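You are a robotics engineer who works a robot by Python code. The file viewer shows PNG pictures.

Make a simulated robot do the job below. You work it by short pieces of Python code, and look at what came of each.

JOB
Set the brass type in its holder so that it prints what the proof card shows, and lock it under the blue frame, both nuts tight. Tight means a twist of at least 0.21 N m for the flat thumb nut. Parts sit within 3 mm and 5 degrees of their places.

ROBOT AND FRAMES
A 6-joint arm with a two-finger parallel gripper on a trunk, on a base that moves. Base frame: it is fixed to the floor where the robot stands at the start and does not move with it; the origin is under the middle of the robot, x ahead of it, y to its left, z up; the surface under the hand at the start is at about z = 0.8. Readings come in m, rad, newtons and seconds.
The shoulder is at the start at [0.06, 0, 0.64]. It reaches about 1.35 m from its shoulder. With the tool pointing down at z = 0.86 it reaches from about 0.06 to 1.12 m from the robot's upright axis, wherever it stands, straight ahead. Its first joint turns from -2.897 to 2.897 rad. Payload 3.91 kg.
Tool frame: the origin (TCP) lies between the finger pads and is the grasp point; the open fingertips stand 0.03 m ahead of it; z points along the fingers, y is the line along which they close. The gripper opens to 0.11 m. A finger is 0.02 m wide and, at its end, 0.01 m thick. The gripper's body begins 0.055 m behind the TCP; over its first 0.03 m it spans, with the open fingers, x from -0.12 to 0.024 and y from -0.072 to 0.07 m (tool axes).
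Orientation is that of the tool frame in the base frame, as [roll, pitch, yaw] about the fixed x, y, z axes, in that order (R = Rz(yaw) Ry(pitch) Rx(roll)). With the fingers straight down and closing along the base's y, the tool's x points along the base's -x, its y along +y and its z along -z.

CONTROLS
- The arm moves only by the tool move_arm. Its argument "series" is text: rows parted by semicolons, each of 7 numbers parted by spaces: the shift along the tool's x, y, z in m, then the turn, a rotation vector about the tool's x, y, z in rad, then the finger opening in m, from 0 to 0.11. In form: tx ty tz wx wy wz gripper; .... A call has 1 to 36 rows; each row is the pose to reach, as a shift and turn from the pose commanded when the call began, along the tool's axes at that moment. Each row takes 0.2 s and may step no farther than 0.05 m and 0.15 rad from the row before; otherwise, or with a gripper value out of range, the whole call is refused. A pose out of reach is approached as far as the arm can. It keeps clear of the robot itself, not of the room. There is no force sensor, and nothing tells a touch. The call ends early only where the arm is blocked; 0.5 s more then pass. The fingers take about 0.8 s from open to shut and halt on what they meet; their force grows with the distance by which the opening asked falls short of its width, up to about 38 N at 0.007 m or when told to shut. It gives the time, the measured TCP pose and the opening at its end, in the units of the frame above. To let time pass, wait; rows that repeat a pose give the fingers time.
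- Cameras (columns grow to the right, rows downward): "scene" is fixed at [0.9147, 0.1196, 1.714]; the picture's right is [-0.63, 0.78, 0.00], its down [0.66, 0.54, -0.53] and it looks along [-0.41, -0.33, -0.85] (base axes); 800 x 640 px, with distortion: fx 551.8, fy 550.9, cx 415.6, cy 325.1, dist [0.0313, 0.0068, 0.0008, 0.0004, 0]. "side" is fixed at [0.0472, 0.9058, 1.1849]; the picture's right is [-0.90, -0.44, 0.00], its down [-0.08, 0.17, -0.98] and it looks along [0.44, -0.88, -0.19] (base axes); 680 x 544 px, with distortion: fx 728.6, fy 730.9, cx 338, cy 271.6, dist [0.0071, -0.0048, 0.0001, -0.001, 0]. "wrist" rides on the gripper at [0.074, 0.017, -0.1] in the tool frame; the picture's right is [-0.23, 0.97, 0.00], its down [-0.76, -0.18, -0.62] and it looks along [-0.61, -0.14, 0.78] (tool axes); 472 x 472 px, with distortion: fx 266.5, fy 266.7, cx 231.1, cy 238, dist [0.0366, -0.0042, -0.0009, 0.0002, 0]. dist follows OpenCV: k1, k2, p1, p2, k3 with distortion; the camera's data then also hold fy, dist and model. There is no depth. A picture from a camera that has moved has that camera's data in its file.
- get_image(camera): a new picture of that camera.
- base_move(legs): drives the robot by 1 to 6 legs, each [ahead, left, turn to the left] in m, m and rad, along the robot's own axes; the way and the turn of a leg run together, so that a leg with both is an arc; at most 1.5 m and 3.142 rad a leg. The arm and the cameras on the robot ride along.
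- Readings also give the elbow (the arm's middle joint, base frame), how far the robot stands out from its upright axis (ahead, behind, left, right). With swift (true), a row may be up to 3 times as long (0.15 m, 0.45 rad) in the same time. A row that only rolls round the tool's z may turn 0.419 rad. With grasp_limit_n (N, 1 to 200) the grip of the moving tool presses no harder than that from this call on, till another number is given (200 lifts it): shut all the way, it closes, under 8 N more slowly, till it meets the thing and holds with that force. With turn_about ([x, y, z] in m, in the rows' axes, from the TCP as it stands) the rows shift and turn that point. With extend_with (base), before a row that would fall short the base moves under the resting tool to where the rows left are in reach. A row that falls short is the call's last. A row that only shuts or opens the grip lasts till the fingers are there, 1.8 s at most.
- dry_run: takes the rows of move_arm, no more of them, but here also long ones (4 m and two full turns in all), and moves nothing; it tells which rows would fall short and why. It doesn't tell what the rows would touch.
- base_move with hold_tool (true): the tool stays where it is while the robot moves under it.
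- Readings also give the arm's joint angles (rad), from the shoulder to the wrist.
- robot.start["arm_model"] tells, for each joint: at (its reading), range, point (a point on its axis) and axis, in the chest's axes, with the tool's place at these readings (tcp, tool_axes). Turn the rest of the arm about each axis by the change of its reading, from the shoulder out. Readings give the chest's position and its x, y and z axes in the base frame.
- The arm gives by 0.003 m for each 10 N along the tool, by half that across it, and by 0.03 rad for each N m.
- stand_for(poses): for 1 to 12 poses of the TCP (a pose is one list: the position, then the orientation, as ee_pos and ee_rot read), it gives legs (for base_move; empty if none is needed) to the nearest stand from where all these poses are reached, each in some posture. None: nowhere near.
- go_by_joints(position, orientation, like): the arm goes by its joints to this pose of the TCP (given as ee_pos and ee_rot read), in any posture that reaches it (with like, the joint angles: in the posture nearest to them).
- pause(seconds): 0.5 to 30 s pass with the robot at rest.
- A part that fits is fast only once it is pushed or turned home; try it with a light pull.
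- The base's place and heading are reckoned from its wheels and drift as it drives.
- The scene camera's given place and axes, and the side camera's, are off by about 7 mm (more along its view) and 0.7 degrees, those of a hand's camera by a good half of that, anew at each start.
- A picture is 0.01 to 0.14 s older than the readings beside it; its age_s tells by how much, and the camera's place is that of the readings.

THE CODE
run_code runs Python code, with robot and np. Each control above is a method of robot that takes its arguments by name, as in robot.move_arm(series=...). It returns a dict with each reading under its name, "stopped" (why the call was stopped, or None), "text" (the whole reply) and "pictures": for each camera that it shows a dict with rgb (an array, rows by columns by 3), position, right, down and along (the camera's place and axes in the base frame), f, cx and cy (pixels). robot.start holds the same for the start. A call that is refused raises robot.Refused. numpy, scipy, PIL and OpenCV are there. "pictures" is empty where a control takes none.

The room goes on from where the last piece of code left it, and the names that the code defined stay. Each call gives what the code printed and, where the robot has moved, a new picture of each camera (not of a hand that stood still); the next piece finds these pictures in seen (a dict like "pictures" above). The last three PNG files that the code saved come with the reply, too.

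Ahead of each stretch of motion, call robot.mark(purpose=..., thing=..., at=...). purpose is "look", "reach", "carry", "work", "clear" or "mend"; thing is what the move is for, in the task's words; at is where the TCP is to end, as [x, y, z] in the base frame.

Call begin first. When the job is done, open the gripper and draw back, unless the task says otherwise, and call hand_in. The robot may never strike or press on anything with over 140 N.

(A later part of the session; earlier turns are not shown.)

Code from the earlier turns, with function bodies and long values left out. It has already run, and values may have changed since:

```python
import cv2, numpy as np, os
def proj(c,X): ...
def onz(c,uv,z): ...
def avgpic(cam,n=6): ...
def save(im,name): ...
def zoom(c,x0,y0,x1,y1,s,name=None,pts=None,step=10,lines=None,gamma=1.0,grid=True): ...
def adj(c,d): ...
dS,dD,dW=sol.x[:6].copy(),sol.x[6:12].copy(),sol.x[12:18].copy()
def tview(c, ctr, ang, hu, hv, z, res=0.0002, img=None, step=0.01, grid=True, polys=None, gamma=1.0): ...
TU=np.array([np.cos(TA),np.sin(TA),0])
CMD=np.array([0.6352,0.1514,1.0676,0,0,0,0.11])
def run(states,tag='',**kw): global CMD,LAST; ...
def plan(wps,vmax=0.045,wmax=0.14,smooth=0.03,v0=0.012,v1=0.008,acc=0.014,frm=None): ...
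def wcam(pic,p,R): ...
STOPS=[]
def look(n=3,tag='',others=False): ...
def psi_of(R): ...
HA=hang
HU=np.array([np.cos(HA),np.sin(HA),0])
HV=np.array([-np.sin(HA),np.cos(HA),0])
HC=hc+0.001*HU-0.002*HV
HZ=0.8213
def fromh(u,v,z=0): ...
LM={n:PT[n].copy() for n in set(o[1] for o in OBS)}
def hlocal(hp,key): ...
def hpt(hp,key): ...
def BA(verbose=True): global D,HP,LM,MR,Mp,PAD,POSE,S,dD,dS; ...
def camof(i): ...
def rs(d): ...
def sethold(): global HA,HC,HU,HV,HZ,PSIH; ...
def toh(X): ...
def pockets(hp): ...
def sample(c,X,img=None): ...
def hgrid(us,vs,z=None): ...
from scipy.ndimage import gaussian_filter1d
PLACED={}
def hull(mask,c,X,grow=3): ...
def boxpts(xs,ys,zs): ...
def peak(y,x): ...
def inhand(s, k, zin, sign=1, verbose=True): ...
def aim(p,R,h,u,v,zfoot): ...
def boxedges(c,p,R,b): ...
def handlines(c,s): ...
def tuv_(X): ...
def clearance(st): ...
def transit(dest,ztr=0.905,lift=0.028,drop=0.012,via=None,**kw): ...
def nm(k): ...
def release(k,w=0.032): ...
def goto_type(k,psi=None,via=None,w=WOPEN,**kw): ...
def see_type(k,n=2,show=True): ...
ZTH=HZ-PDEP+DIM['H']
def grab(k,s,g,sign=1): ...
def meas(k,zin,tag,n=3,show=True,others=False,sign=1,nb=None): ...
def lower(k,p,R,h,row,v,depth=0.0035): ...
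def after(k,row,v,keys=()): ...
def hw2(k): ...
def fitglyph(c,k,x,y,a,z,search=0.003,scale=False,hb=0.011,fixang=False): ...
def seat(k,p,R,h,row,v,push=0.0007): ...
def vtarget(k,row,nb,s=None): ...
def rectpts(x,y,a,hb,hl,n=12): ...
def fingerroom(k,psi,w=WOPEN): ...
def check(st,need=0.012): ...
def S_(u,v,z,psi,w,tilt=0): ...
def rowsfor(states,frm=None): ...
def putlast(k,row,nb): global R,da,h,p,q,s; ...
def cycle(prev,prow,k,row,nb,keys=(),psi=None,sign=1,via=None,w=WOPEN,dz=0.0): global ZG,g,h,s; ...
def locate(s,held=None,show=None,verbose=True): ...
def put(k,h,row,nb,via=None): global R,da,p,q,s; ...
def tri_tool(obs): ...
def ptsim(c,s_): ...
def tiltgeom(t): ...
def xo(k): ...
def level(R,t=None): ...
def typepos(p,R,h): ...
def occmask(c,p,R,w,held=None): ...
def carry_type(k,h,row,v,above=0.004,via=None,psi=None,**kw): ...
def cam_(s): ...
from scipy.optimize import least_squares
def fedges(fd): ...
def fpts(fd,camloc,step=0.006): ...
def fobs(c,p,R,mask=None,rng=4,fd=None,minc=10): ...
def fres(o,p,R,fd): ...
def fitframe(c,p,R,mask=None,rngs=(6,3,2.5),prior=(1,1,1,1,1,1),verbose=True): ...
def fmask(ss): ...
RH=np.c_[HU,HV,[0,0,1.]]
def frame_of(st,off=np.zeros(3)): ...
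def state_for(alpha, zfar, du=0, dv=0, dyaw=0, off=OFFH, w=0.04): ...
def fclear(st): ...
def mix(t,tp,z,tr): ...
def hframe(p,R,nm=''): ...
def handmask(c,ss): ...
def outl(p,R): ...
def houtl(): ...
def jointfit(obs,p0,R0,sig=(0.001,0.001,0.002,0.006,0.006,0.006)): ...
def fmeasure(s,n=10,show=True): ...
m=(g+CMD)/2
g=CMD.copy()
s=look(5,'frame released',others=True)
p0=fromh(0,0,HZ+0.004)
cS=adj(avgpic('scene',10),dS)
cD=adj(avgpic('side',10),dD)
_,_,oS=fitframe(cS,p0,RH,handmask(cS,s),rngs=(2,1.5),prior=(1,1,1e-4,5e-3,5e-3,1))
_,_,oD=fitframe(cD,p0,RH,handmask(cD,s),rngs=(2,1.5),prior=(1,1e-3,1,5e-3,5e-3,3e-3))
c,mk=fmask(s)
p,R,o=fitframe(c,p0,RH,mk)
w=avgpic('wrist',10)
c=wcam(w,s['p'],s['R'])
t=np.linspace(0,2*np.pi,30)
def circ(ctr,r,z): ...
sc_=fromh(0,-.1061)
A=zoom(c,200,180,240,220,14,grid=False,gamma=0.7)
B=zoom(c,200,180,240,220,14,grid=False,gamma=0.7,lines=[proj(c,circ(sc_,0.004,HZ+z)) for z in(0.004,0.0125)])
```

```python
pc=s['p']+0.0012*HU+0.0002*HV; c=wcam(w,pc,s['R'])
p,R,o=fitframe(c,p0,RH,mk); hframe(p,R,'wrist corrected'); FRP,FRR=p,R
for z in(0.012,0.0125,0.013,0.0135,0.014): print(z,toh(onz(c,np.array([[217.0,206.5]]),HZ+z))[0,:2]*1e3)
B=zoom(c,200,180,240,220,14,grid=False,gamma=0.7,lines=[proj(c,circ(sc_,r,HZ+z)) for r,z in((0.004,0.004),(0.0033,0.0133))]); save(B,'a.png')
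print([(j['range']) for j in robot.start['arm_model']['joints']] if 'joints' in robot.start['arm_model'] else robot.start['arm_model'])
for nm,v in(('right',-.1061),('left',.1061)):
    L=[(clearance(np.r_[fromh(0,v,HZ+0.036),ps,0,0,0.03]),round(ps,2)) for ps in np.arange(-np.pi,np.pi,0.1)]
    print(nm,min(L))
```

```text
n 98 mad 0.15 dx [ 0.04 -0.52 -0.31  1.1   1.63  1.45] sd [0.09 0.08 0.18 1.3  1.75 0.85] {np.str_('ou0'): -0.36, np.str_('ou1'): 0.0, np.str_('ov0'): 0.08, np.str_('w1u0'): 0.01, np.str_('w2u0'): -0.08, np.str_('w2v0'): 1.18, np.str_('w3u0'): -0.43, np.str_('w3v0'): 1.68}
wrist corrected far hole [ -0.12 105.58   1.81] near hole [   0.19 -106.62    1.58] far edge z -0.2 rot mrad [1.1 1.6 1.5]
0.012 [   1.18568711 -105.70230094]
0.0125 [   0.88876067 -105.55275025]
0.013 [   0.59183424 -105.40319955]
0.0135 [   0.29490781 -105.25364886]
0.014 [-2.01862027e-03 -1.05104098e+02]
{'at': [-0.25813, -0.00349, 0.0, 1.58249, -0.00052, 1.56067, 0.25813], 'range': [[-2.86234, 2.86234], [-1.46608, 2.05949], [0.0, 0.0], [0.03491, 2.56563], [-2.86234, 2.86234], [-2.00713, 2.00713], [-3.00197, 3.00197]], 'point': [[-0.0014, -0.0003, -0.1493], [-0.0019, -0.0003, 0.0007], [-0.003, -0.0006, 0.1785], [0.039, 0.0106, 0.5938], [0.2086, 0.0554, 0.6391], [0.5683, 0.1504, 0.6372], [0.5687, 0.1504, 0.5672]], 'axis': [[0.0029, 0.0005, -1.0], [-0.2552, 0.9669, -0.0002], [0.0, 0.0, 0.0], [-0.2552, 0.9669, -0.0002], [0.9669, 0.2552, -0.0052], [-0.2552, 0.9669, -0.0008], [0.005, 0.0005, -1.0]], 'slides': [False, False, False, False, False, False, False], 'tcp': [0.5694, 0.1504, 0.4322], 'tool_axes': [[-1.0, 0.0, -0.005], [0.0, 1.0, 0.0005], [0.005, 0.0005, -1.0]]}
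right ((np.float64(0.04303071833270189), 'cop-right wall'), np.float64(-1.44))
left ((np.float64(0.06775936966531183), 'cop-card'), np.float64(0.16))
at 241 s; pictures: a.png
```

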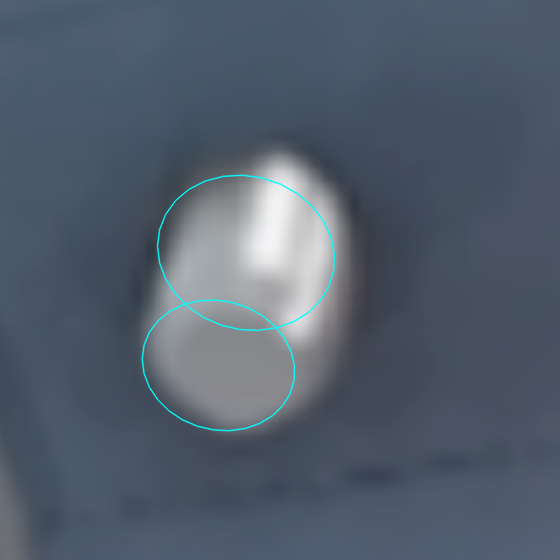

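```python
STUD={'R':fromh(0.0001,-0.1055,HZ+0.0132),'L':fromh(0.0,0.1056,HZ+0.0132)}
OFFT=np.array([0.0003,-0.0015,0.0015])
nA=LM['nutA']; hA=np.r_[nA[0]-OFFT[0],nA[1]-OFFT[1],nA[2]+0.030+0.010-OFFT[2],1.40,0,0,0.040]
a=CMD.copy(); a[2]+=0.028
b=a+(hA-a)*0.15; b[2]=0.905; b[4:6]=CMD[4:6]*0.5; b[3]=CMD[3]+0.25
cc=a+(hA-a)*0.55; cc[2]=0.905; cc[4:6]=0; cc[3]=0.85; cc[:2]-=0.03*TU[:2]
d_=a+(hA-a)*0.93; d_[2]=0.89; d_[3:7]=hA[3:7]
e=hA.copy(); e[2]+=0.012
st=plan([a,b,cc,d_,e,hA]); check(st)
robot.mark(purpose='reach',thing='thumb nut',at=[float(x) for x in hA[:3]])
run(st,'to nutA')
s=look(5,'hover nutA',others=True); c=cam_(s)
save(tview(c,nA,CMD[3],0.03,0.035,nA[2],res=0.0001,step=0.005),'a.png'); save(cv2.resize(s['w']['rgb'][:320],None,fx=2.5,fy=2.5,interpolation=cv2.INTER_CUBIC),'b.png')
```

```text
rows 19, least clearance 31 mm (cop-card); every row is in reach
to nutA t=246.0 n=19 err mm [-0.7 -1.   1.3] mrad [0.3 1.6 0.6] w 0.04 q7 -1.63 
look hover nutA: fused-cmd [-0.7 -0.5  1.1] [-0.1  0.6 -0.6] cam-read [-0.1  1.  -0.2] [-0.7 -1.9 -2.5]
at 246 s; pictures: scene, wrist, side, a.png, b.png
```

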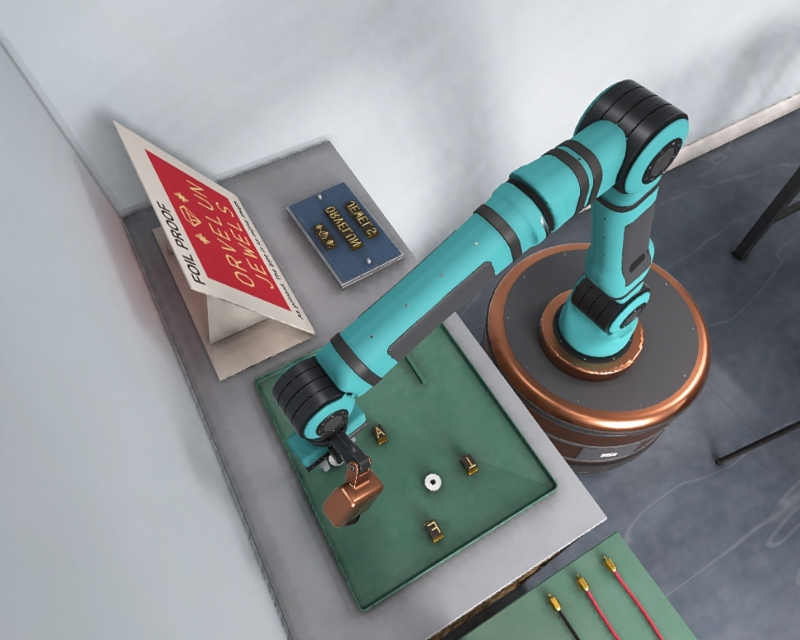

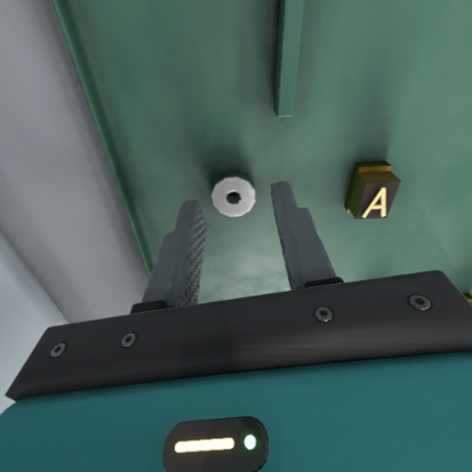

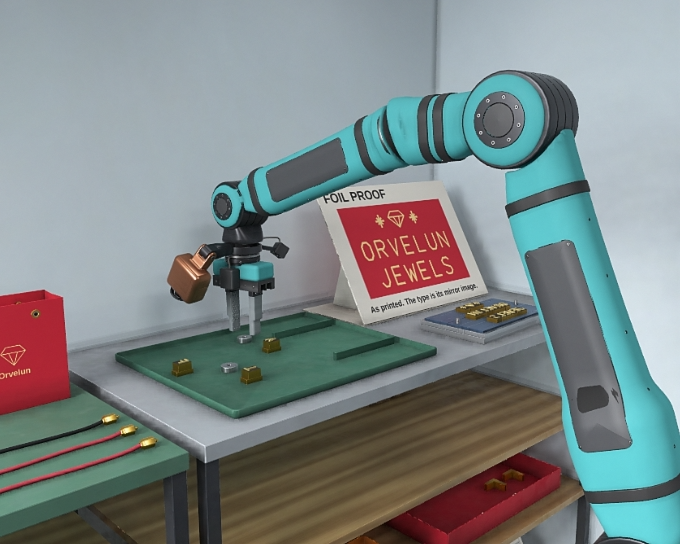

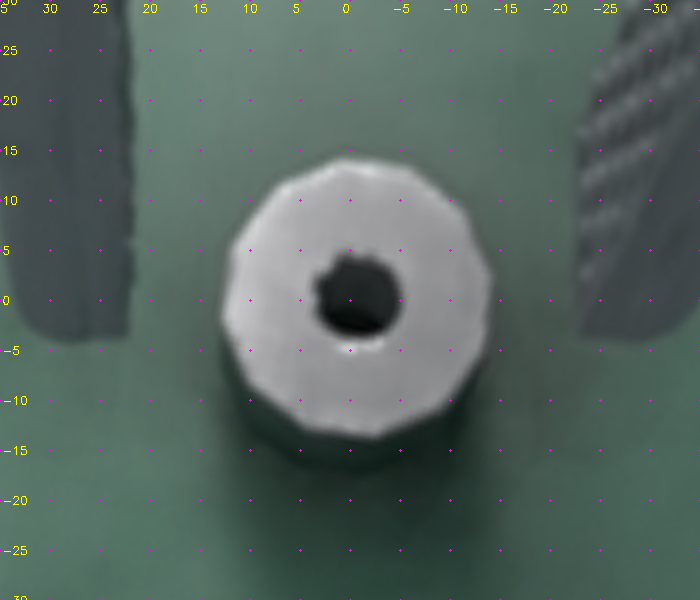

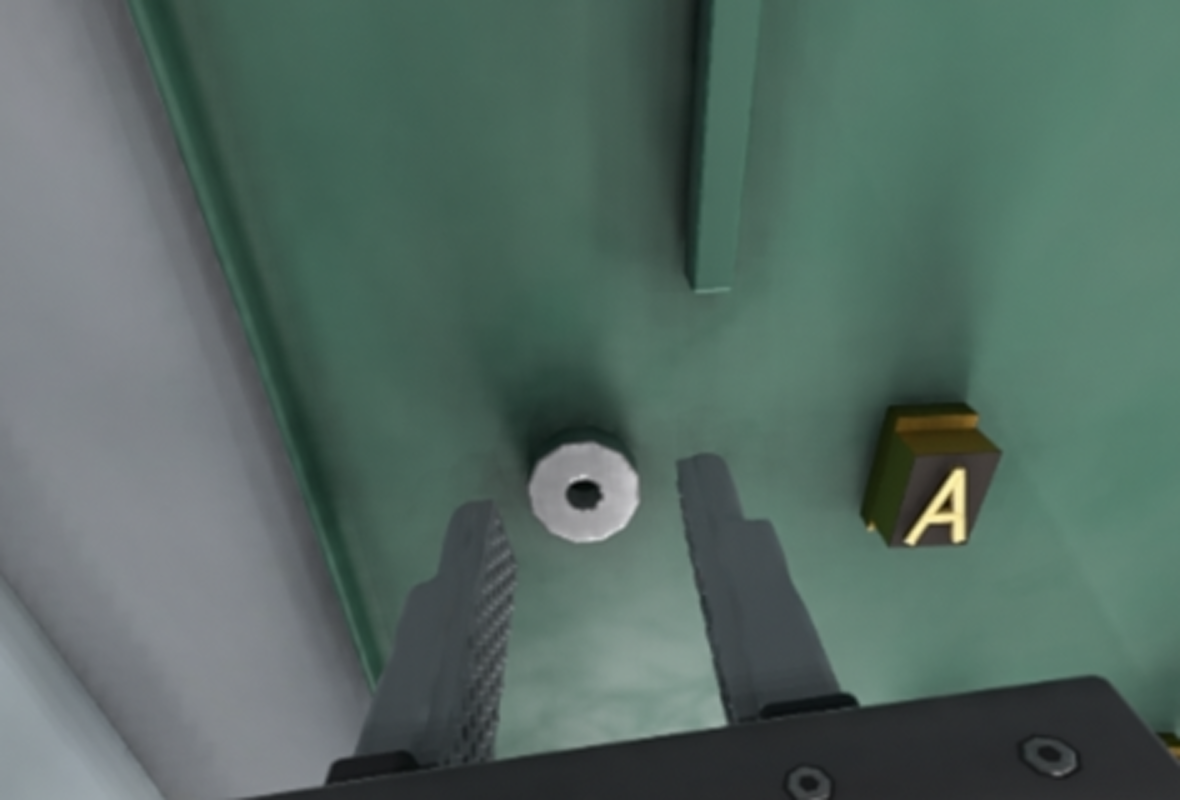

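```python
def fitnut(c,ctr,z,Rz=np.eye(3),r0=0.0132,skip=None,name=None,ch=0):
    # 12-gon in the plane through (ctr,z) with axes Rz; returns centre, apothem, angle of a flat's normal
    im=c['rgb'].astype(np.float32)[:,:,ch]; O=np.r_[ctr[:2],z]; x=np.zeros(2)
    th=np.radians(np.arange(0,360,4.)); rs=np.arange(-0.003,0.003,0.00005)
    for it in range(2):
        P=[];T=[]
        for a in th:
            if skip is not None and skip(a): continue
            d=np.array([np.cos(a),np.sin(a),0]); X=O+(np.r_[x,0]+(r0+rs)[:,None]*d)@Rz.T
            y=sample(c,X[None],im)[0]; pk=peak(-gaussian_filter1d(y,3,order=1),rs)
            if pk and pk[1]>0.5: P.append(x+(r0+pk[0])*d[:2])
        P=np.array(P)
        def f(q):
            D_=P-q[:2]; a=np.arctan2(D_[:,1],D_[:,0]); return (np.hypot(*D_.T)*np.cos((a-q[3]+np.pi/12)%(np.pi/6)-np.pi/12)-q[2])/1e-4
        so=min((least_squares(f,[x[0],x[1],r0,a0],loss='soft_l1',x_scale=[1e-3,1e-3,1e-3,.1]) for a0 in(0,.13,.26,.39)),key=lambda r:r.cost); x=so.x[:2]
    C_=O+Rz@np.r_[x,0]; ap,an=so.x[2:]
    if name:
        aa=an+np.pi/12+np.arange(13)*np.pi/6; V=C_+np.c_[np.cos(aa),np.sin(aa),0*aa]*ap/np.cos(np.pi/12)@Rz.T; q=proj(c,C_)[0]
        save(zoom(c,q[0]-40,q[1]-40,q[0]+40,q[1]+40,9,grid=False,lines=[proj(c,V)]),name)
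    print('nut n %d rms %.2f centre'%(len(P),np.sqrt((so.fun**2).mean())*0.1),C_.round(5),'across flats %.2f'%(2e3*ap),'flat at %.1f deg'%(np.degrees(an)%30))
    return C_,ap,an
C_,ap,an=fitnut(c,nA,nA[2],name='a.png')
dpsi=(an-psi_of(s['R']))%(np.pi/6); print(np.degrees(dpsi))
# height of the nut from the side camera
cD=adj(avgpic('side',10),dD); nB=LM['nutB']
save(zoom(cD,212,352,247,382,20,grid=False,lines=[proj(cD,circ(nB,0.0135,z)) for z in(0.8046,0.8128)]),'b.png')
```

```text
nut n 90 rms 0.22 centre [ 0.7791  -0.17084  0.81285] across flats 26.60 flat at 13.6 deg
23.426569431430394
at 246 s; pictures: a.png, b.png
```

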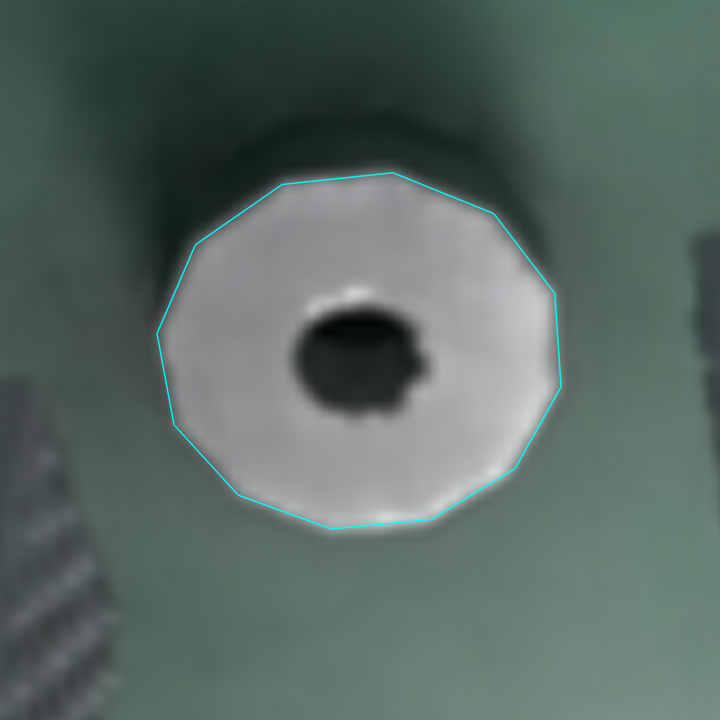

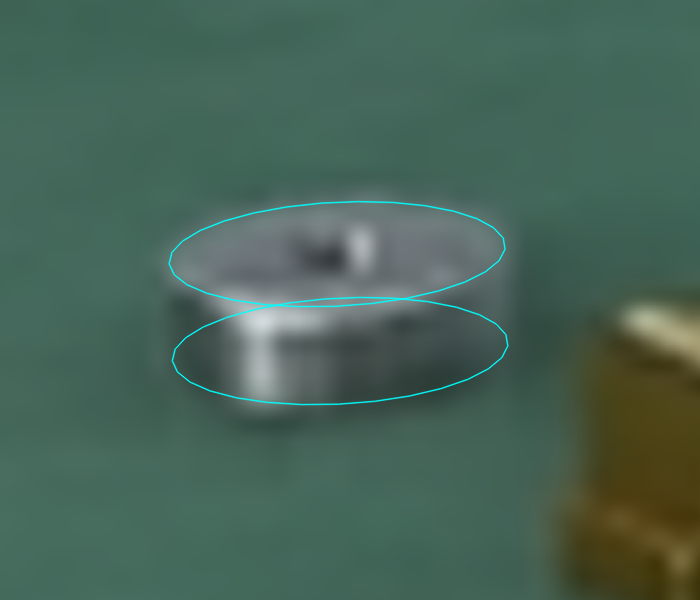

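```python
g=CMD.copy(); g[:2]+=(C_-s['p'])[:2]; g[2]=0.8366-0.0015; g[3]+=dpsi; g[6]=0.034
m=g.copy(); m[2]+=0.008; m[6]=0.036; m[3]-=0.03
st=plan([m,g],vmax=0.008,wmax=0.13,smooth=0.003,v0=0.005,v1=0.003,acc=0.003); check(st)
robot.mark(purpose='reach',thing='thumb nut',at=[float(x) for x in g[:3]])
run(st,'down to nutA')
s=look(4,'at nutA'); c=cam_(s)
C2,ap,an=fitnut(c,C_,nA[2],name='a.png',skip=lambda a:abs(np.sin(a-CMD[3]))>0.9)
print('nut in tool',(s['R'].T@(C2-s['p'])*1e3).round(2),'angle off',np.degrees((an-psi_of(s['R'])+np.pi/12)%(np.pi/6)-np.pi/12))
```

```text
rows 6, least clearance 99 mm (body-back wall); every row is in reach
down to nutA t=247.6 n=6 err mm [-0.2 -1.   1.7] mrad [1.8 5.2 3.7] w 0.0342 q7 -2.05 
look at nutA: fused-cmd [-0.5 -0.9  1.1] [1.4 6.1 2.9] cam-read [-0.6  0.2 -1.1] [-0.9  1.8 -1.6]
nut n 64 rms 0.20 centre [ 0.77885 -0.17128  0.81285] across flats 26.60 flat at 12.1 deg
nut in tool [-0.03  0.3  23.39] angle off -1.7048552173747598
at 248 s; pictures: scene, wrist, side, a.png
```

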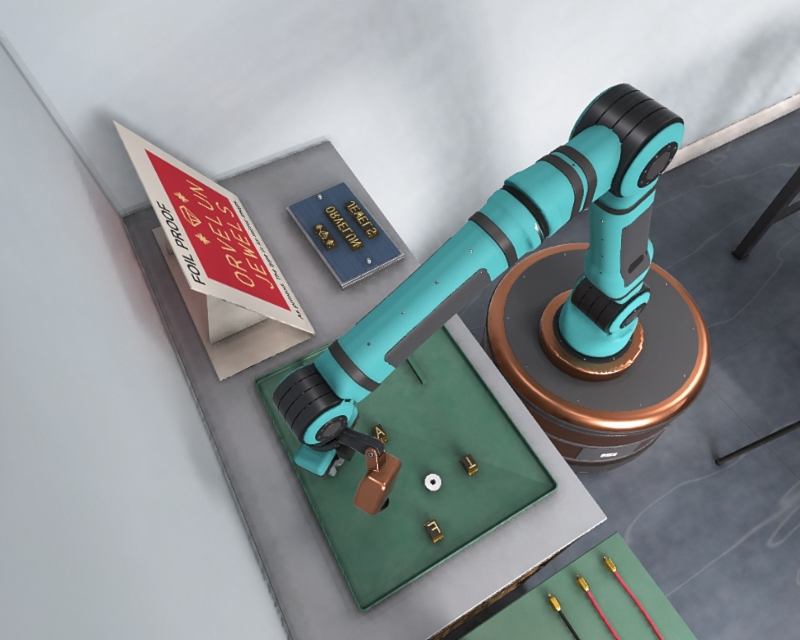

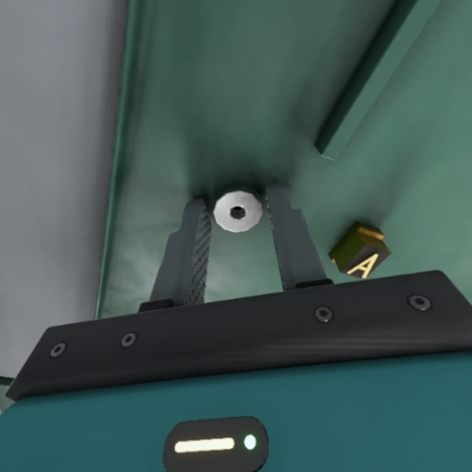

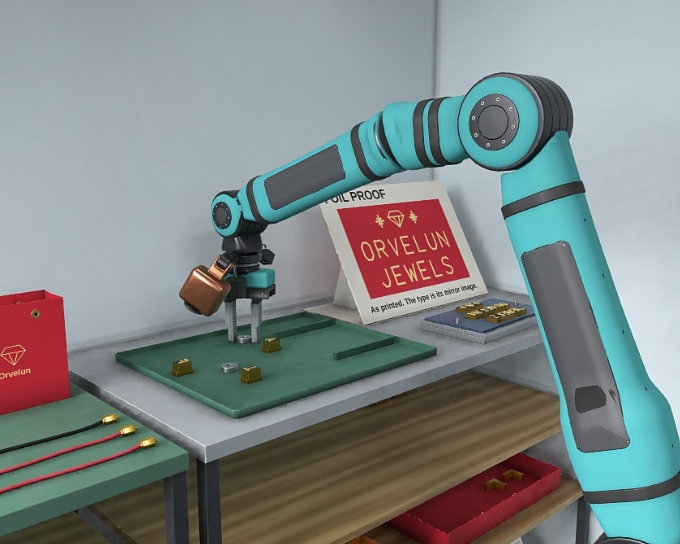

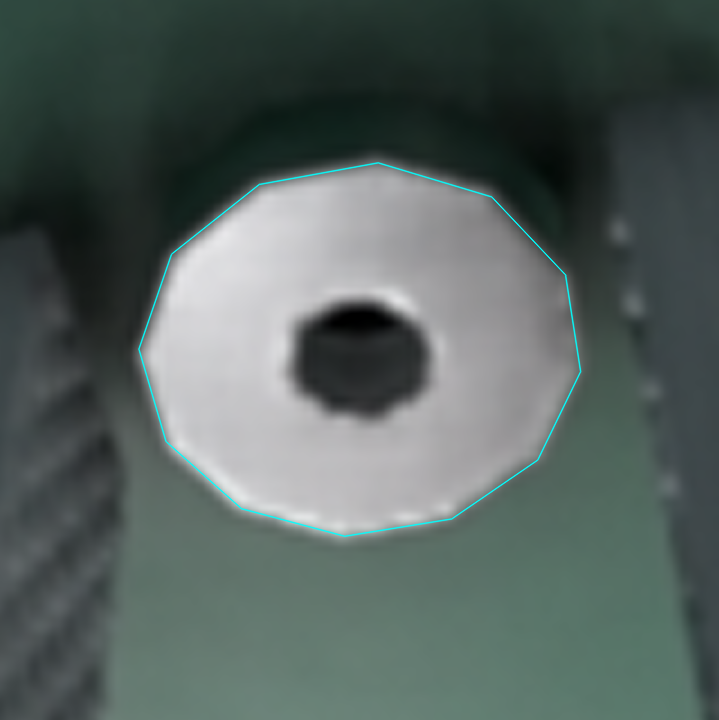

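```python
g=CMD.copy(); g[6]=0.0
run([g],'grip nutA',grasp_limit_n=15)
assert 0.022<LAST['width']<0.029
NB=0.0323  # nut's underside along the tool's z
OFFS=np.array([-0.0003,-0.0016,0.0012])
hR=np.r_[STUD['R']+[0,0,NB+0.030]-OFFS,1.79,0,0,0.0]
a=CMD.copy(); a[2]+=0.03
b=a+(hR-a)*0.12; b[2]=0.90
cc=a+(hR-a)*0.5; cc[2]=0.905; cc[:2]-=0.035*TU[:2]
d_=a+(hR-a)*0.93; d_[2]=0.90
st=plan([a,b,cc,d_,hR]); check(st)
robot.mark(purpose='carry',thing='thumb nut',at=[float(x) for x in STUD['R']+[0,0,NB]])
run(st,'nutA to stud')
s=look(6,'hover stud R',others=True); c=cam_(s)
save(cv2.resize(s['w']['rgb'][:320],None,fx=2.5,fy=2.5,interpolation=cv2.INTER_CUBIC),'b.png')
save(zoom(c,200,140,280,240,9,grid=False,lines=[proj(c,circ(STUD['R'],r,z)) for r,z in((0.004,HZ+0.004),(0.0033,HZ+0.0132))]),'a.png')
```

```text
grip nutA t=248.9 n=1 err mm [-1.  -0.3  1.8] mrad [ 0.6 -2.5  4.7] w 0.0251 q7 -2.05 
rows 17, least clearance 60 mm (cam-card); every row is in reach
nutA to stud t=252.7 n=17 err mm [ 1.6 -0.8  3.3] mrad [ 5.4 -1.4 -0.4] w 0.0251 q7 -2.87 
look hover stud R: fused-cmd [ 0.9 -1.   3.1] [ 5.3 -1.  -1.7] cam-read [-1.4 -0.4 -0.3] [-0.3  0.9 -2.7]
at 253 s; pictures: scene, wrist, side, b.png, a.png
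```

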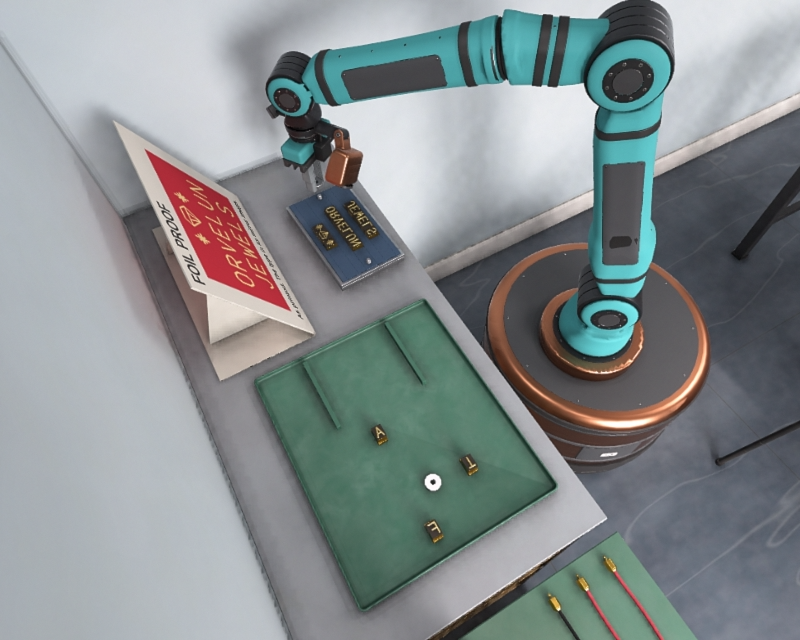

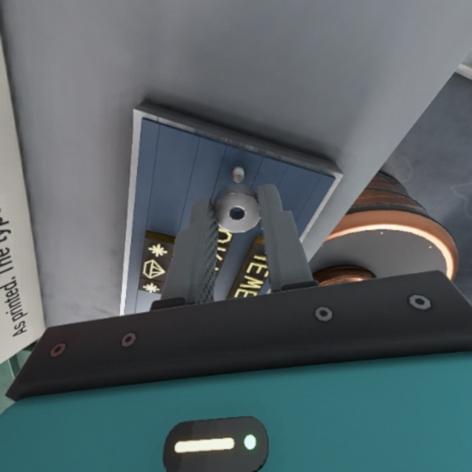

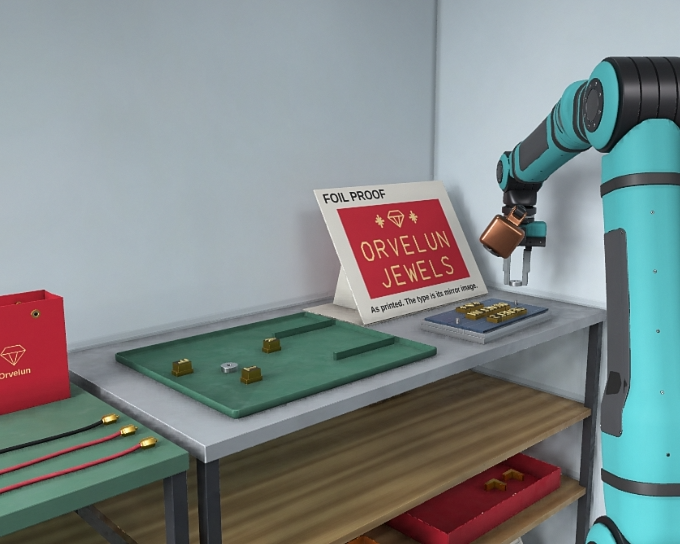

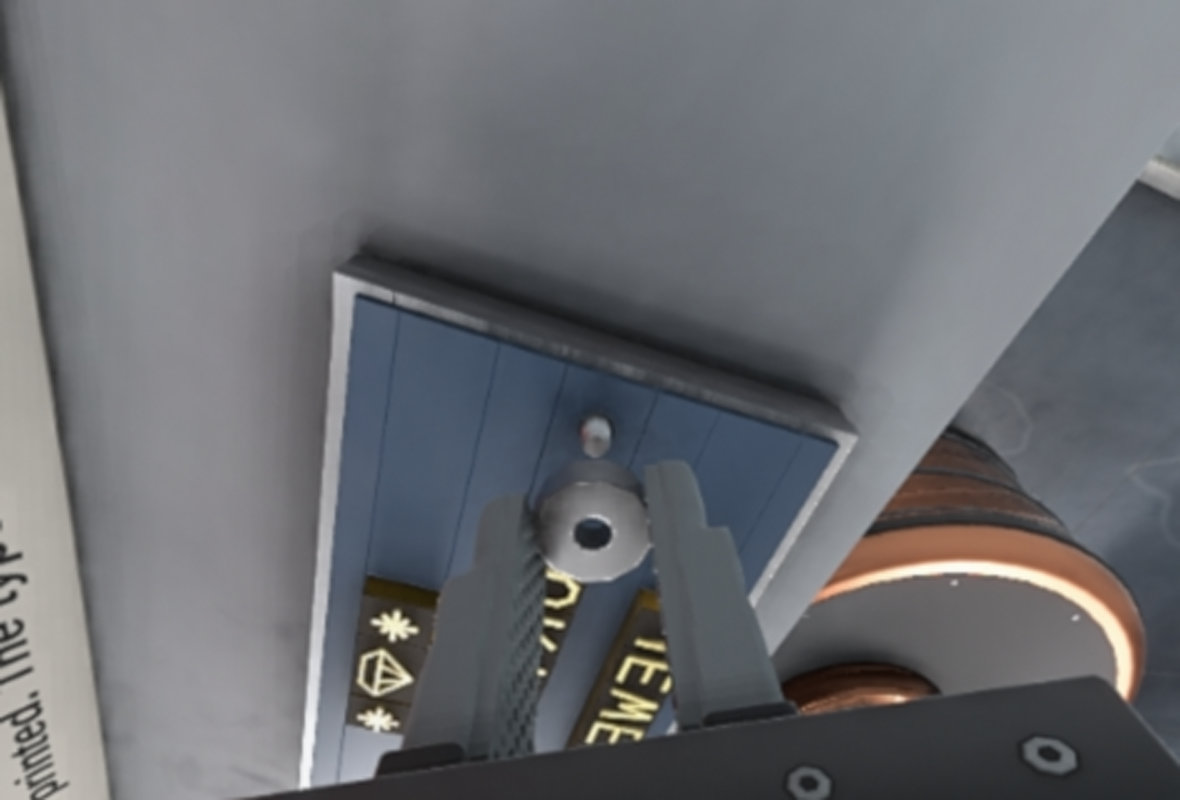

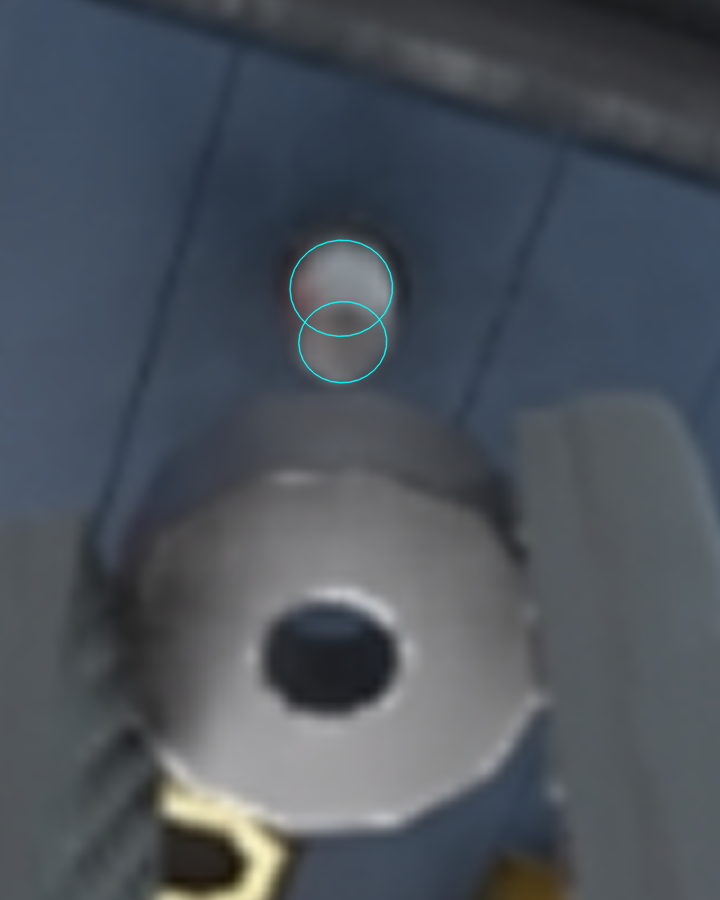

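```python
def nutintool(ss,zt=0.0234,show=None):
    c=wcam(ss['w'],np.zeros(3),np.eye(3)); im=c['rgb'].astype(np.float32)[:,:,0]; x=np.zeros(2); rs=np.arange(0.0028,0.0065,0.00005)
    for it in range(3):
        P=[]
        for a in np.radians(np.arange(0,360,10.)):
            d=np.array([np.cos(a),np.sin(a),0]); y=sample(c,(np.r_[x,zt]+rs[:,None]*d)[None],im)[0]; pk=peak(gaussian_filter1d(y,3,order=1),rs)
            if pk: P.append(x+pk[0]*d[:2])
        P=np.array(P); so=least_squares(lambda q:(np.hypot(*(P-q[:2]).T)-q[2])/1e-4,[x[0],x[1],0.0044],loss='soft_l1',x_scale=1e-3); x=so.x[:2]
    print('hole in tool',(x*1e3).round(2),'dia %.2f'%(so.x[2]*2e3),'n',len(P)); return x
nutintool(STOPS[-2]); xN=nutintool(s)
def nutmask(ss):
    c,mk=fmask(ss); hull(mk,c,boxpts((-.016,.016),(-.016,.016),(0.022,0.034))@ss['R'].T+ss['p'])
    for i,(uc,l) in enumerate(((.0438,.037),(0,.067),(-.0438,.058))): hull(mk,c,boxpts((uc-.015,uc+.015),(-l,l),(HZ,HZ+.015))@RH.T+HC)
    return c,mk
def seamloc(ss,verbose=True):
    # where the frame's seams and its short edge appear, with the fused pose
    c,mk=nutmask(ss); g=c['rgb'].astype(np.float32).mean(2); off=np.arange(-0.003,0.00301,0.0001); sg=np.sign(toh(ss['p'])[0,1]); U=[];V=[]
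    def free(X):
        uv=proj(c,X.reshape(-1,3)); return uv.min()>2 and uv.max()<469 and not mk[uv[:,1].round().astype(int),uv[:,0].round().astype(int)].any()
    def grid(us,vs): return HC+us[:,None,None]*HU+vs[None,:,None]*HV+np.array([0,0,HZ+0.004])
    for u0 in(-.0565,-.0311,-.0127,.0127,.0311,.0565):
        for va in np.arange(0.070,0.112,0.008):
            vs=sg*np.linspace(va,va+0.008,12); X=grid(u0+off,vs)
            if not free(X[::10]): continue
            pk=peak(gaussian_filter1d(sample(c,X,g).mean(1),4,order=2)[10:-10],off[10:-10])
            if pk and pk[1]>0.08: U.append((u0,vs.mean(),pk[0]))
    b=c['rgb'].astype(np.float32); b=b[:,:,2]-b[:,:,0]
    for ua in np.arange(-0.064,0.057,0.008):
        X=grid(np.linspace(ua,ua+0.008,12),sg*(0.1207+off))
        if not free(X[:,::10]): continue
        pk=peak(-gaussian_filter1d(sample(c,X,b).mean(0),4,order=1),off)
        if pk and pk[1]>0.4: V.append((ua+0.004,sg*pk[0]))
    U=np.array(U);V=np.array(V)
    if verbose: print('seams',{round(u*1e3):round(float(np.median(U[U[:,0]==u,2])*1e3),2) for u in np.unique(U[:,0])},'edge',(V[:,1]*1e3).round(1))
    A=np.linalg.lstsq(np.c_[np.ones(len(U)),U[:,0]],U[:,2],rcond=None)[0]; B=np.linalg.lstsq(np.c_[np.ones(len(V)),V[:,0]],V[:,1],rcond=None)[0]
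    if verbose: print('  u shift %.2f scale %.4f; v shift %.2f slope %.4f'%(A[0]*1e3,A[1],B[0]*1e3,B[1]))
    return np.array([A[0],B[0]])
ref=seamloc(s)
nb=s['p']+s['R']@np.r_[xN,NB]; print('nut underside - stud tip',((toh(nb)-toh(STUD['R']))*1e3).round(2))
cD=adj(avgpic('side',10),dD)
save(zoom(cD,495,265,540,315,16,grid=False,lines=[proj(cD,circ(nb,0.0137,nb[2]+z)) for z in(0,0.009)]+[proj(cD,np.array([STUD['R'],STUD['R']-[0,0,.009]]))]),'a.png')
```

```text
hole in tool [-0.01  0.32] dia 8.51 n 36
hole in tool [-0.43 -0.28] dia 8.44 n 36
seams {-56: -0.01, -31: 0.3, 13: 0.25, 31: 0.08, 56: 0.37} edge [-1.3 -1.4 -1.5 -1.4 -1.4 -1.2 -1.5 -1.4 -1.4 -1.5 -1.4 -1.4 -1.4 -1.3
 -1.3 -1.3]
  u shift 0.16 scale 0.0026; v shift -1.37 slope 0.0006
nut underside - stud tip [[ 0.95  1.63 31.92]]
at 253 s; pictures: a.png
```

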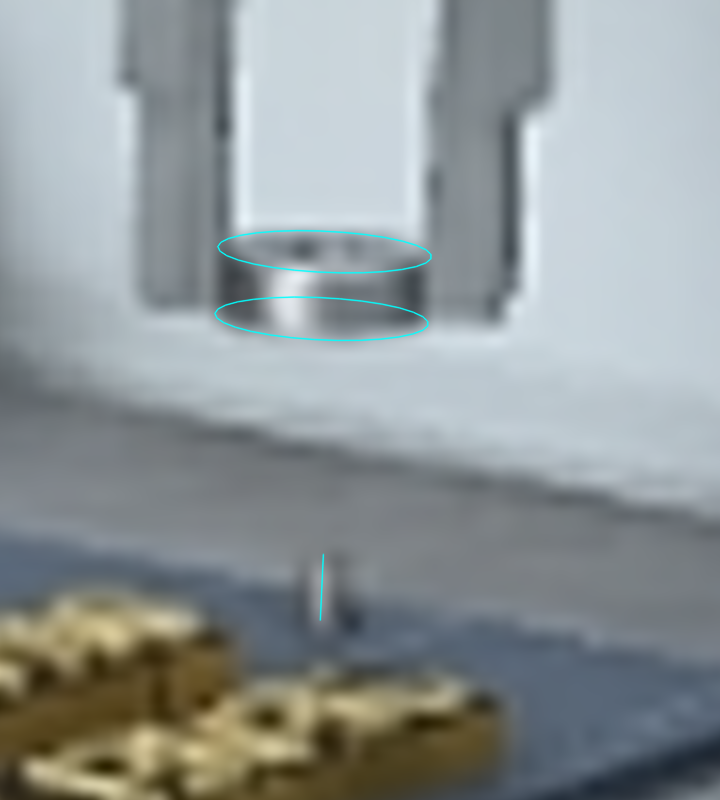

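```python
g=CMD.copy(); g[:2]-=(nb-STUD['R'])[:2]; g[2]-=(nb[2]-STUD['R'][2])-0.0025
m=g.copy(); m[2]+=0.016
st=plan([m,g],vmax=0.012,smooth=0.006,v0=0.007,v1=0.003,acc=0.004)
run(st,'nutA above stud')
def nutoff(ss,key,ref):
    sh=seamloc(ss)-ref; xN=nutintool(ss); nb=ss['p']+ss['R']@np.r_[xN,NB]; d=(toh(nb)-toh(STUD[key]))[0]
    print('nut underside - stud tip: by readings',(d*1e3).round(2),' with seams',((d[:2]-sh)*1e3).round(2)); return d,sh,nb
s=look(6,'above stud R'); d,sh,nb=nutoff(s,'R',ref+[0,-0.00025])
cD=adj(avgpic('side',10),dD)
save(zoom(cD,495,275,540,315,16,grid=False,lines=[proj(cD,circ(nb,0.0137,nb[2]+z)) for z in(0,0.009)]+[proj(cD,np.array([STUD['R'],STUD['R']-[0,0,.009]]))]),'a.png')
save(zoom(s['w'],195,165,280,245,9,grid=False),'b.png')
```

```text
nutA above stud t=254.0 n=5 err mm [-0.2 -0.7 -0. ] mrad [ 5.   0.5 -2.4] w 0.0251 q7 -2.88 
look above stud R: fused-cmd [ 0.3 -0.9 -0. ] [ 5.   0.2 -2.4] cam-read [ 1.1 -0.3 -0. ] [ 0.1 -0.6  0. ]
seams {-56: 0.45, 31: -0.04, 56: 0.13} edge [-1.8 -1.6 -1.7 -1.8 -2.1 -2.  -1.8 -1.9 -1.7 -1.7]
  u shift 0.24 scale -0.0030; v shift -1.81 slope -0.0009
hole in tool [-0.46 -0.28] dia 8.46 n 36
nut underside - stud tip: by readings [-0.6  -0.06 -0.64]  with seams [-0.67  0.12]
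at 254 s; pictures: scene, wrist, side, a.png, b.png
```

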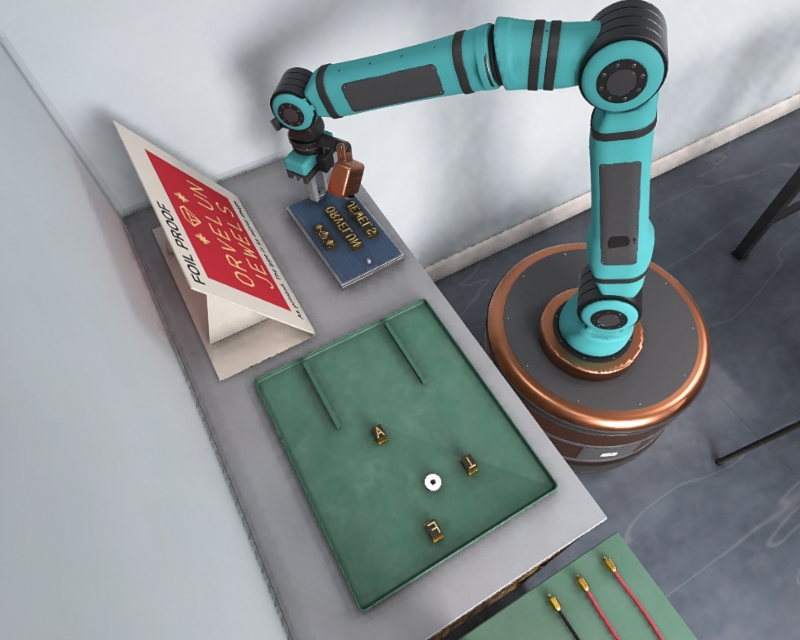

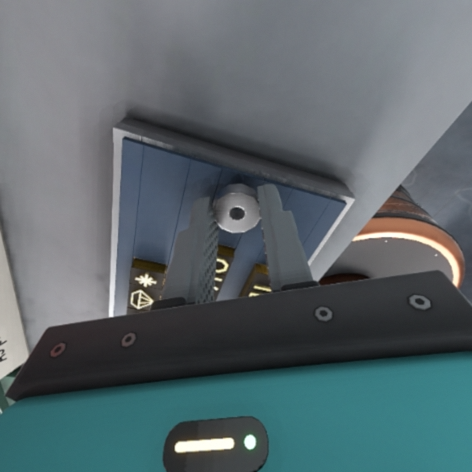

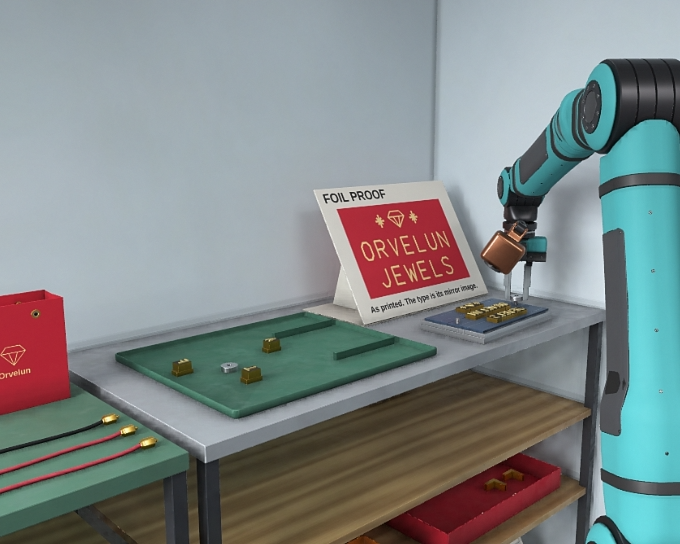

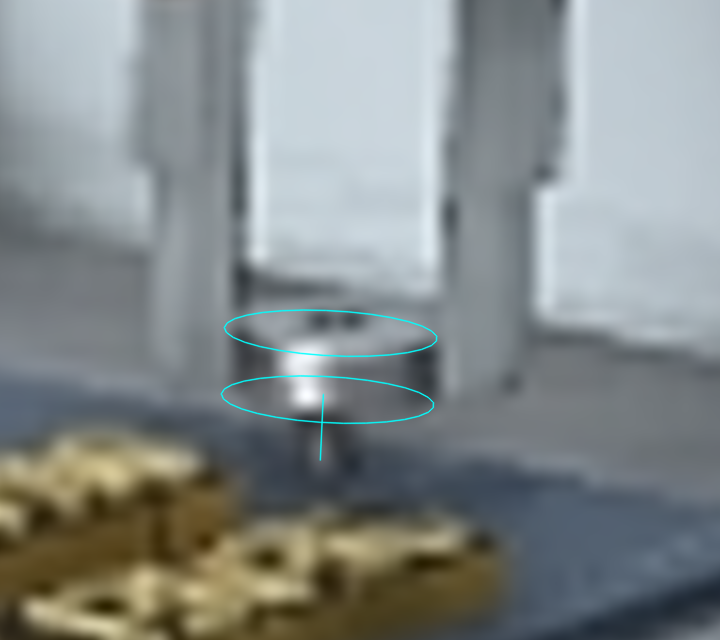

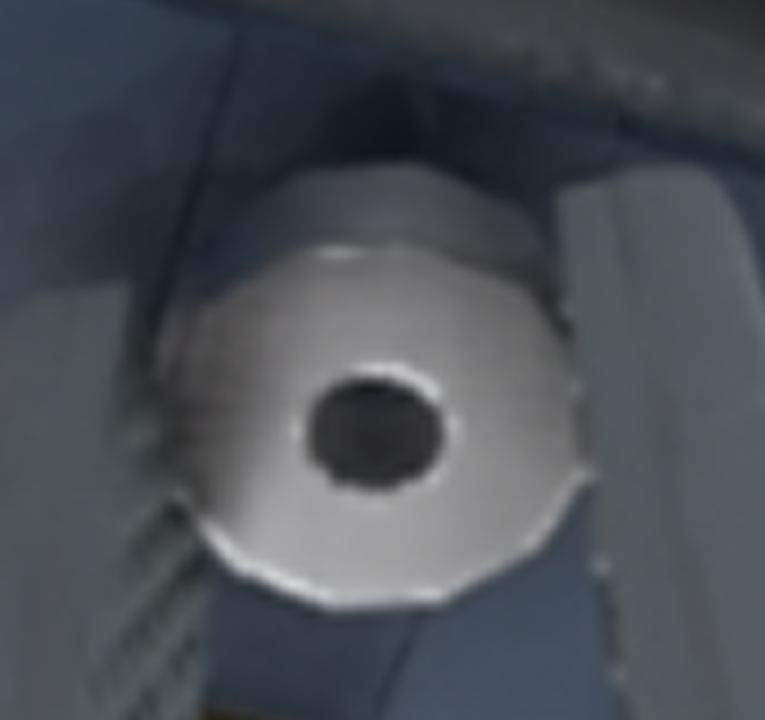

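```python
g=CMD.copy(); g[:3]+=0.0006*HU; m=g.copy(); m[2]-=0.0008; m2=g.copy(); m2[2]-=0.0022; g[2]-=0.0036
robot.mark(purpose='work',thing='thumb nut',at=[float(x) for x in g[:3]])
run([m,m2,g],'nutA on stud')
s=look(6,'on stud R'); d,sh,nb=nutoff(s,'R',ref+[0,-0.00028])
def sideview(nb=None,key='R',name='a.png'):
    cD=adj(avgpic('side',10),dD); q=proj(cD,STUD[key])[0]
    L=[np.array([STUD[key],STUD[key]-[0,0,.009]])]+([] if nb is None else [circ(nb,0.0137,nb[2]+z) for z in(0,0.009)])
    save(np.hstack([zoom(cD,q[0]-20,q[1]-22,q[0]+20,q[1]+14,14,grid=False,lines=[proj(cD,l) for l in L]),zoom(cD,q[0]-20,q[1]-22,q[0]+20,q[1]+14,14,grid=False)]),name); return cD
sideview(nb); save(zoom(s['w'],195,165,280,245,9,grid=False),'b.png')
```

```text
nutA on stud t=254.9 n=3 err mm [ 0.2 -1.   1. ] mrad [ 7.2 -0.  -3.4] w 0.0251 q7 -2.88 
look on stud R: fused-cmd [ 0.3 -0.7  0.9] [ 7.2  0.6 -4.4] cam-read [ 0.1  0.6 -0.1] [ 0.1  1.4 -2. ]
seams {-56: -0.56, 31: -0.53, 56: -0.21} edge [-1.2 -1.2 -1.2 -1.2 -1.7 -1.5 -1.5 -1.5 -1.4 -1.5]
  u shift -0.43 scale 0.0031; v shift -1.39 slope -0.0030
hole in tool [-0.51 -0.23] dia 8.48 n 36
nut underside - stud tip: by readings [-0.17  0.15 -3.3 ]  with seams [ 0.42 -0.12]
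at 255 s; pictures: scene, wrist, side, a.png, b.png
```

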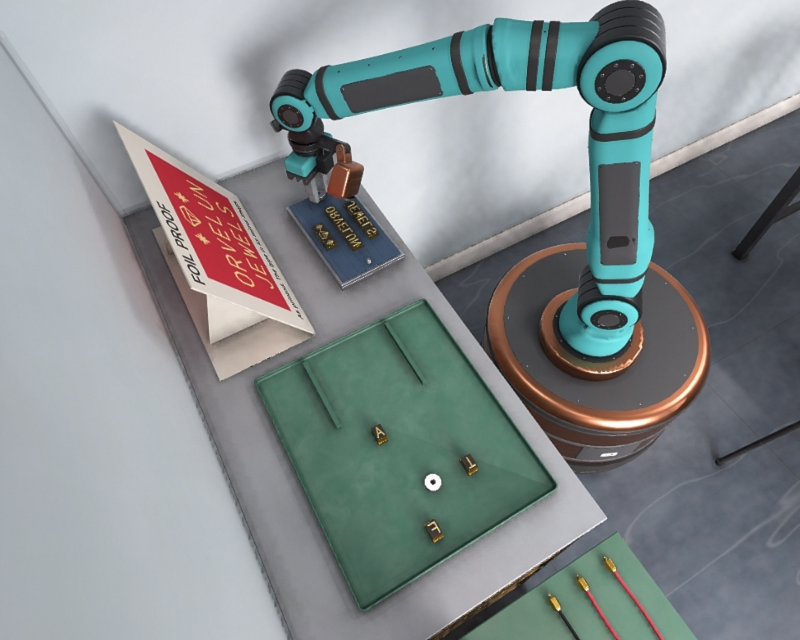

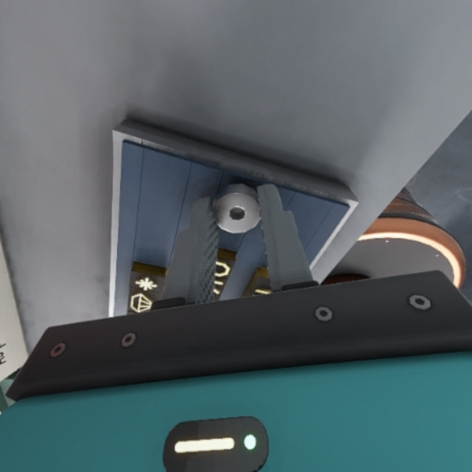

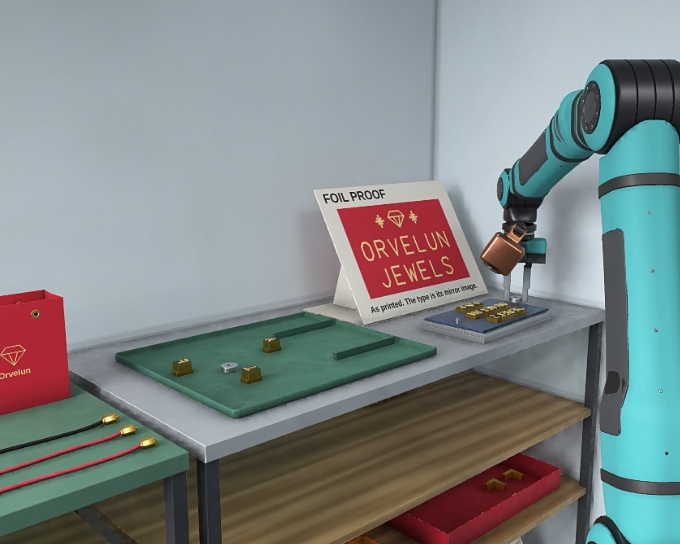

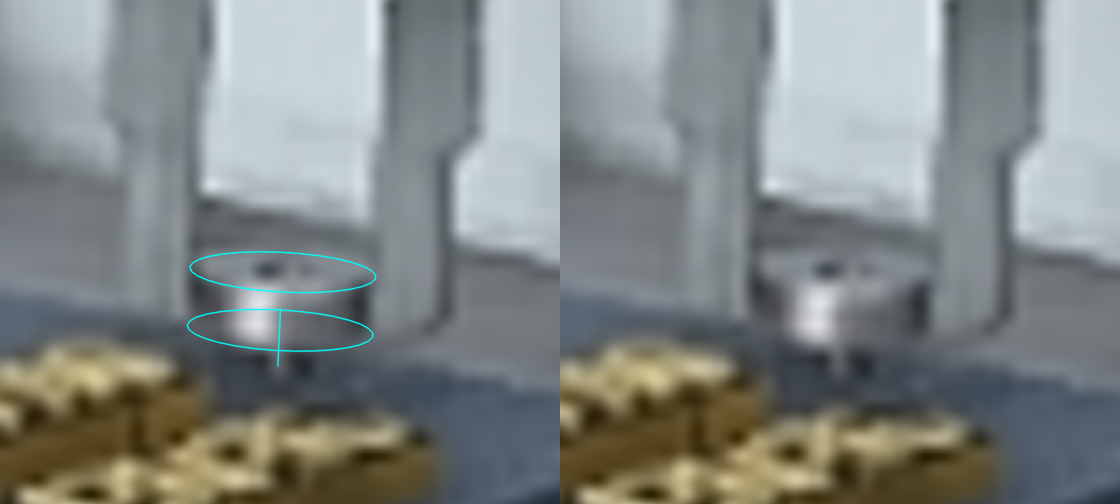

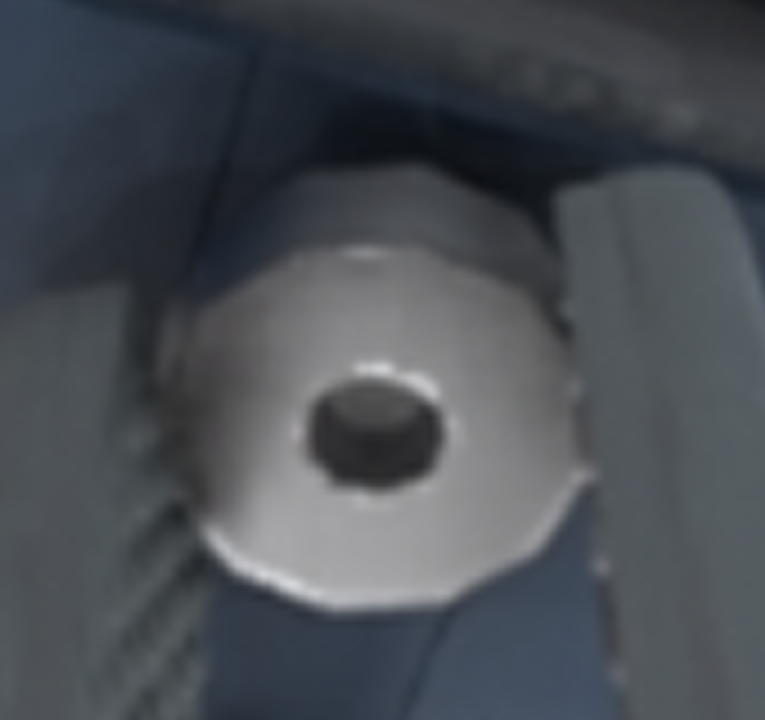

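```python
def studdepth(ss,xN):
    # brightness down the middle of the hole, to see the stud's top edge
    c=wcam(ss['w'],np.zeros(3),np.eye(3)); xs=np.arange(0.005,-0.005,-0.0005)
    X=np.array([[[xN[0]+x,xN[1]+y+0.17*0,0.0234] for y in(-.0005,0,.0005)] for x in xs]); return sample(c,X).mean(1).round().astype(int)
print(studdepth(s,xN))
g=CMD.copy(); m=g.copy(); m[2]-=0.001; g[2]-=0.002
run([m,g],'press nutA')
s=look(6,'pressed R'); d,sh,nb=nutoff(s,'R',ref+[0,-0.00028]); print(studdepth(s,xN)); print(LAST['joint angles'])
sideview(nb); save(zoom(s['w'],195,165,280,245,9,grid=False),'b.png')
```

```text
[166 157 115  87  80  78  75  73  69  58  46  40  38  39  41  43  43  51
  76 120]
press nutA t=255.3 n=2 err mm [-0.3 -1.3  1.3] mrad [ 7.6 -2.  -3.4] w 0.0255 q7 -2.88 
look pressed R: fused-cmd [ 0.2 -1.6  1.5] [ 7.9 -1.9 -3.3] cam-read [ 1.  -0.5  0.3] [0.6 0.2 0.2]
seams {-56: 0.32, 31: -0.14, 56: 0.04} edge [-2.2 -2.3 -2.2 -2.4 -2.2 -2.2 -2.2 -2.2 -2.3]
  u shift 0.13 scale -0.0026; v shift -2.23 slope 0.0001
hole in tool [-0.48 -0.16] dia 8.48 n 36
nut underside - stud tip: by readings [ 0.04 -0.7  -4.76]  with seams [ 0.07 -0.12]
[152 142 108  88  81  80  79  78  76  68  56  46  43  43  45  47  47  56
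  81 122]
[1.087, 0.176, 0.0, 1.749, 0.005, 1.22, -2.876]
at 255 s; pictures: scene, wrist, side, a.png, b.png
```

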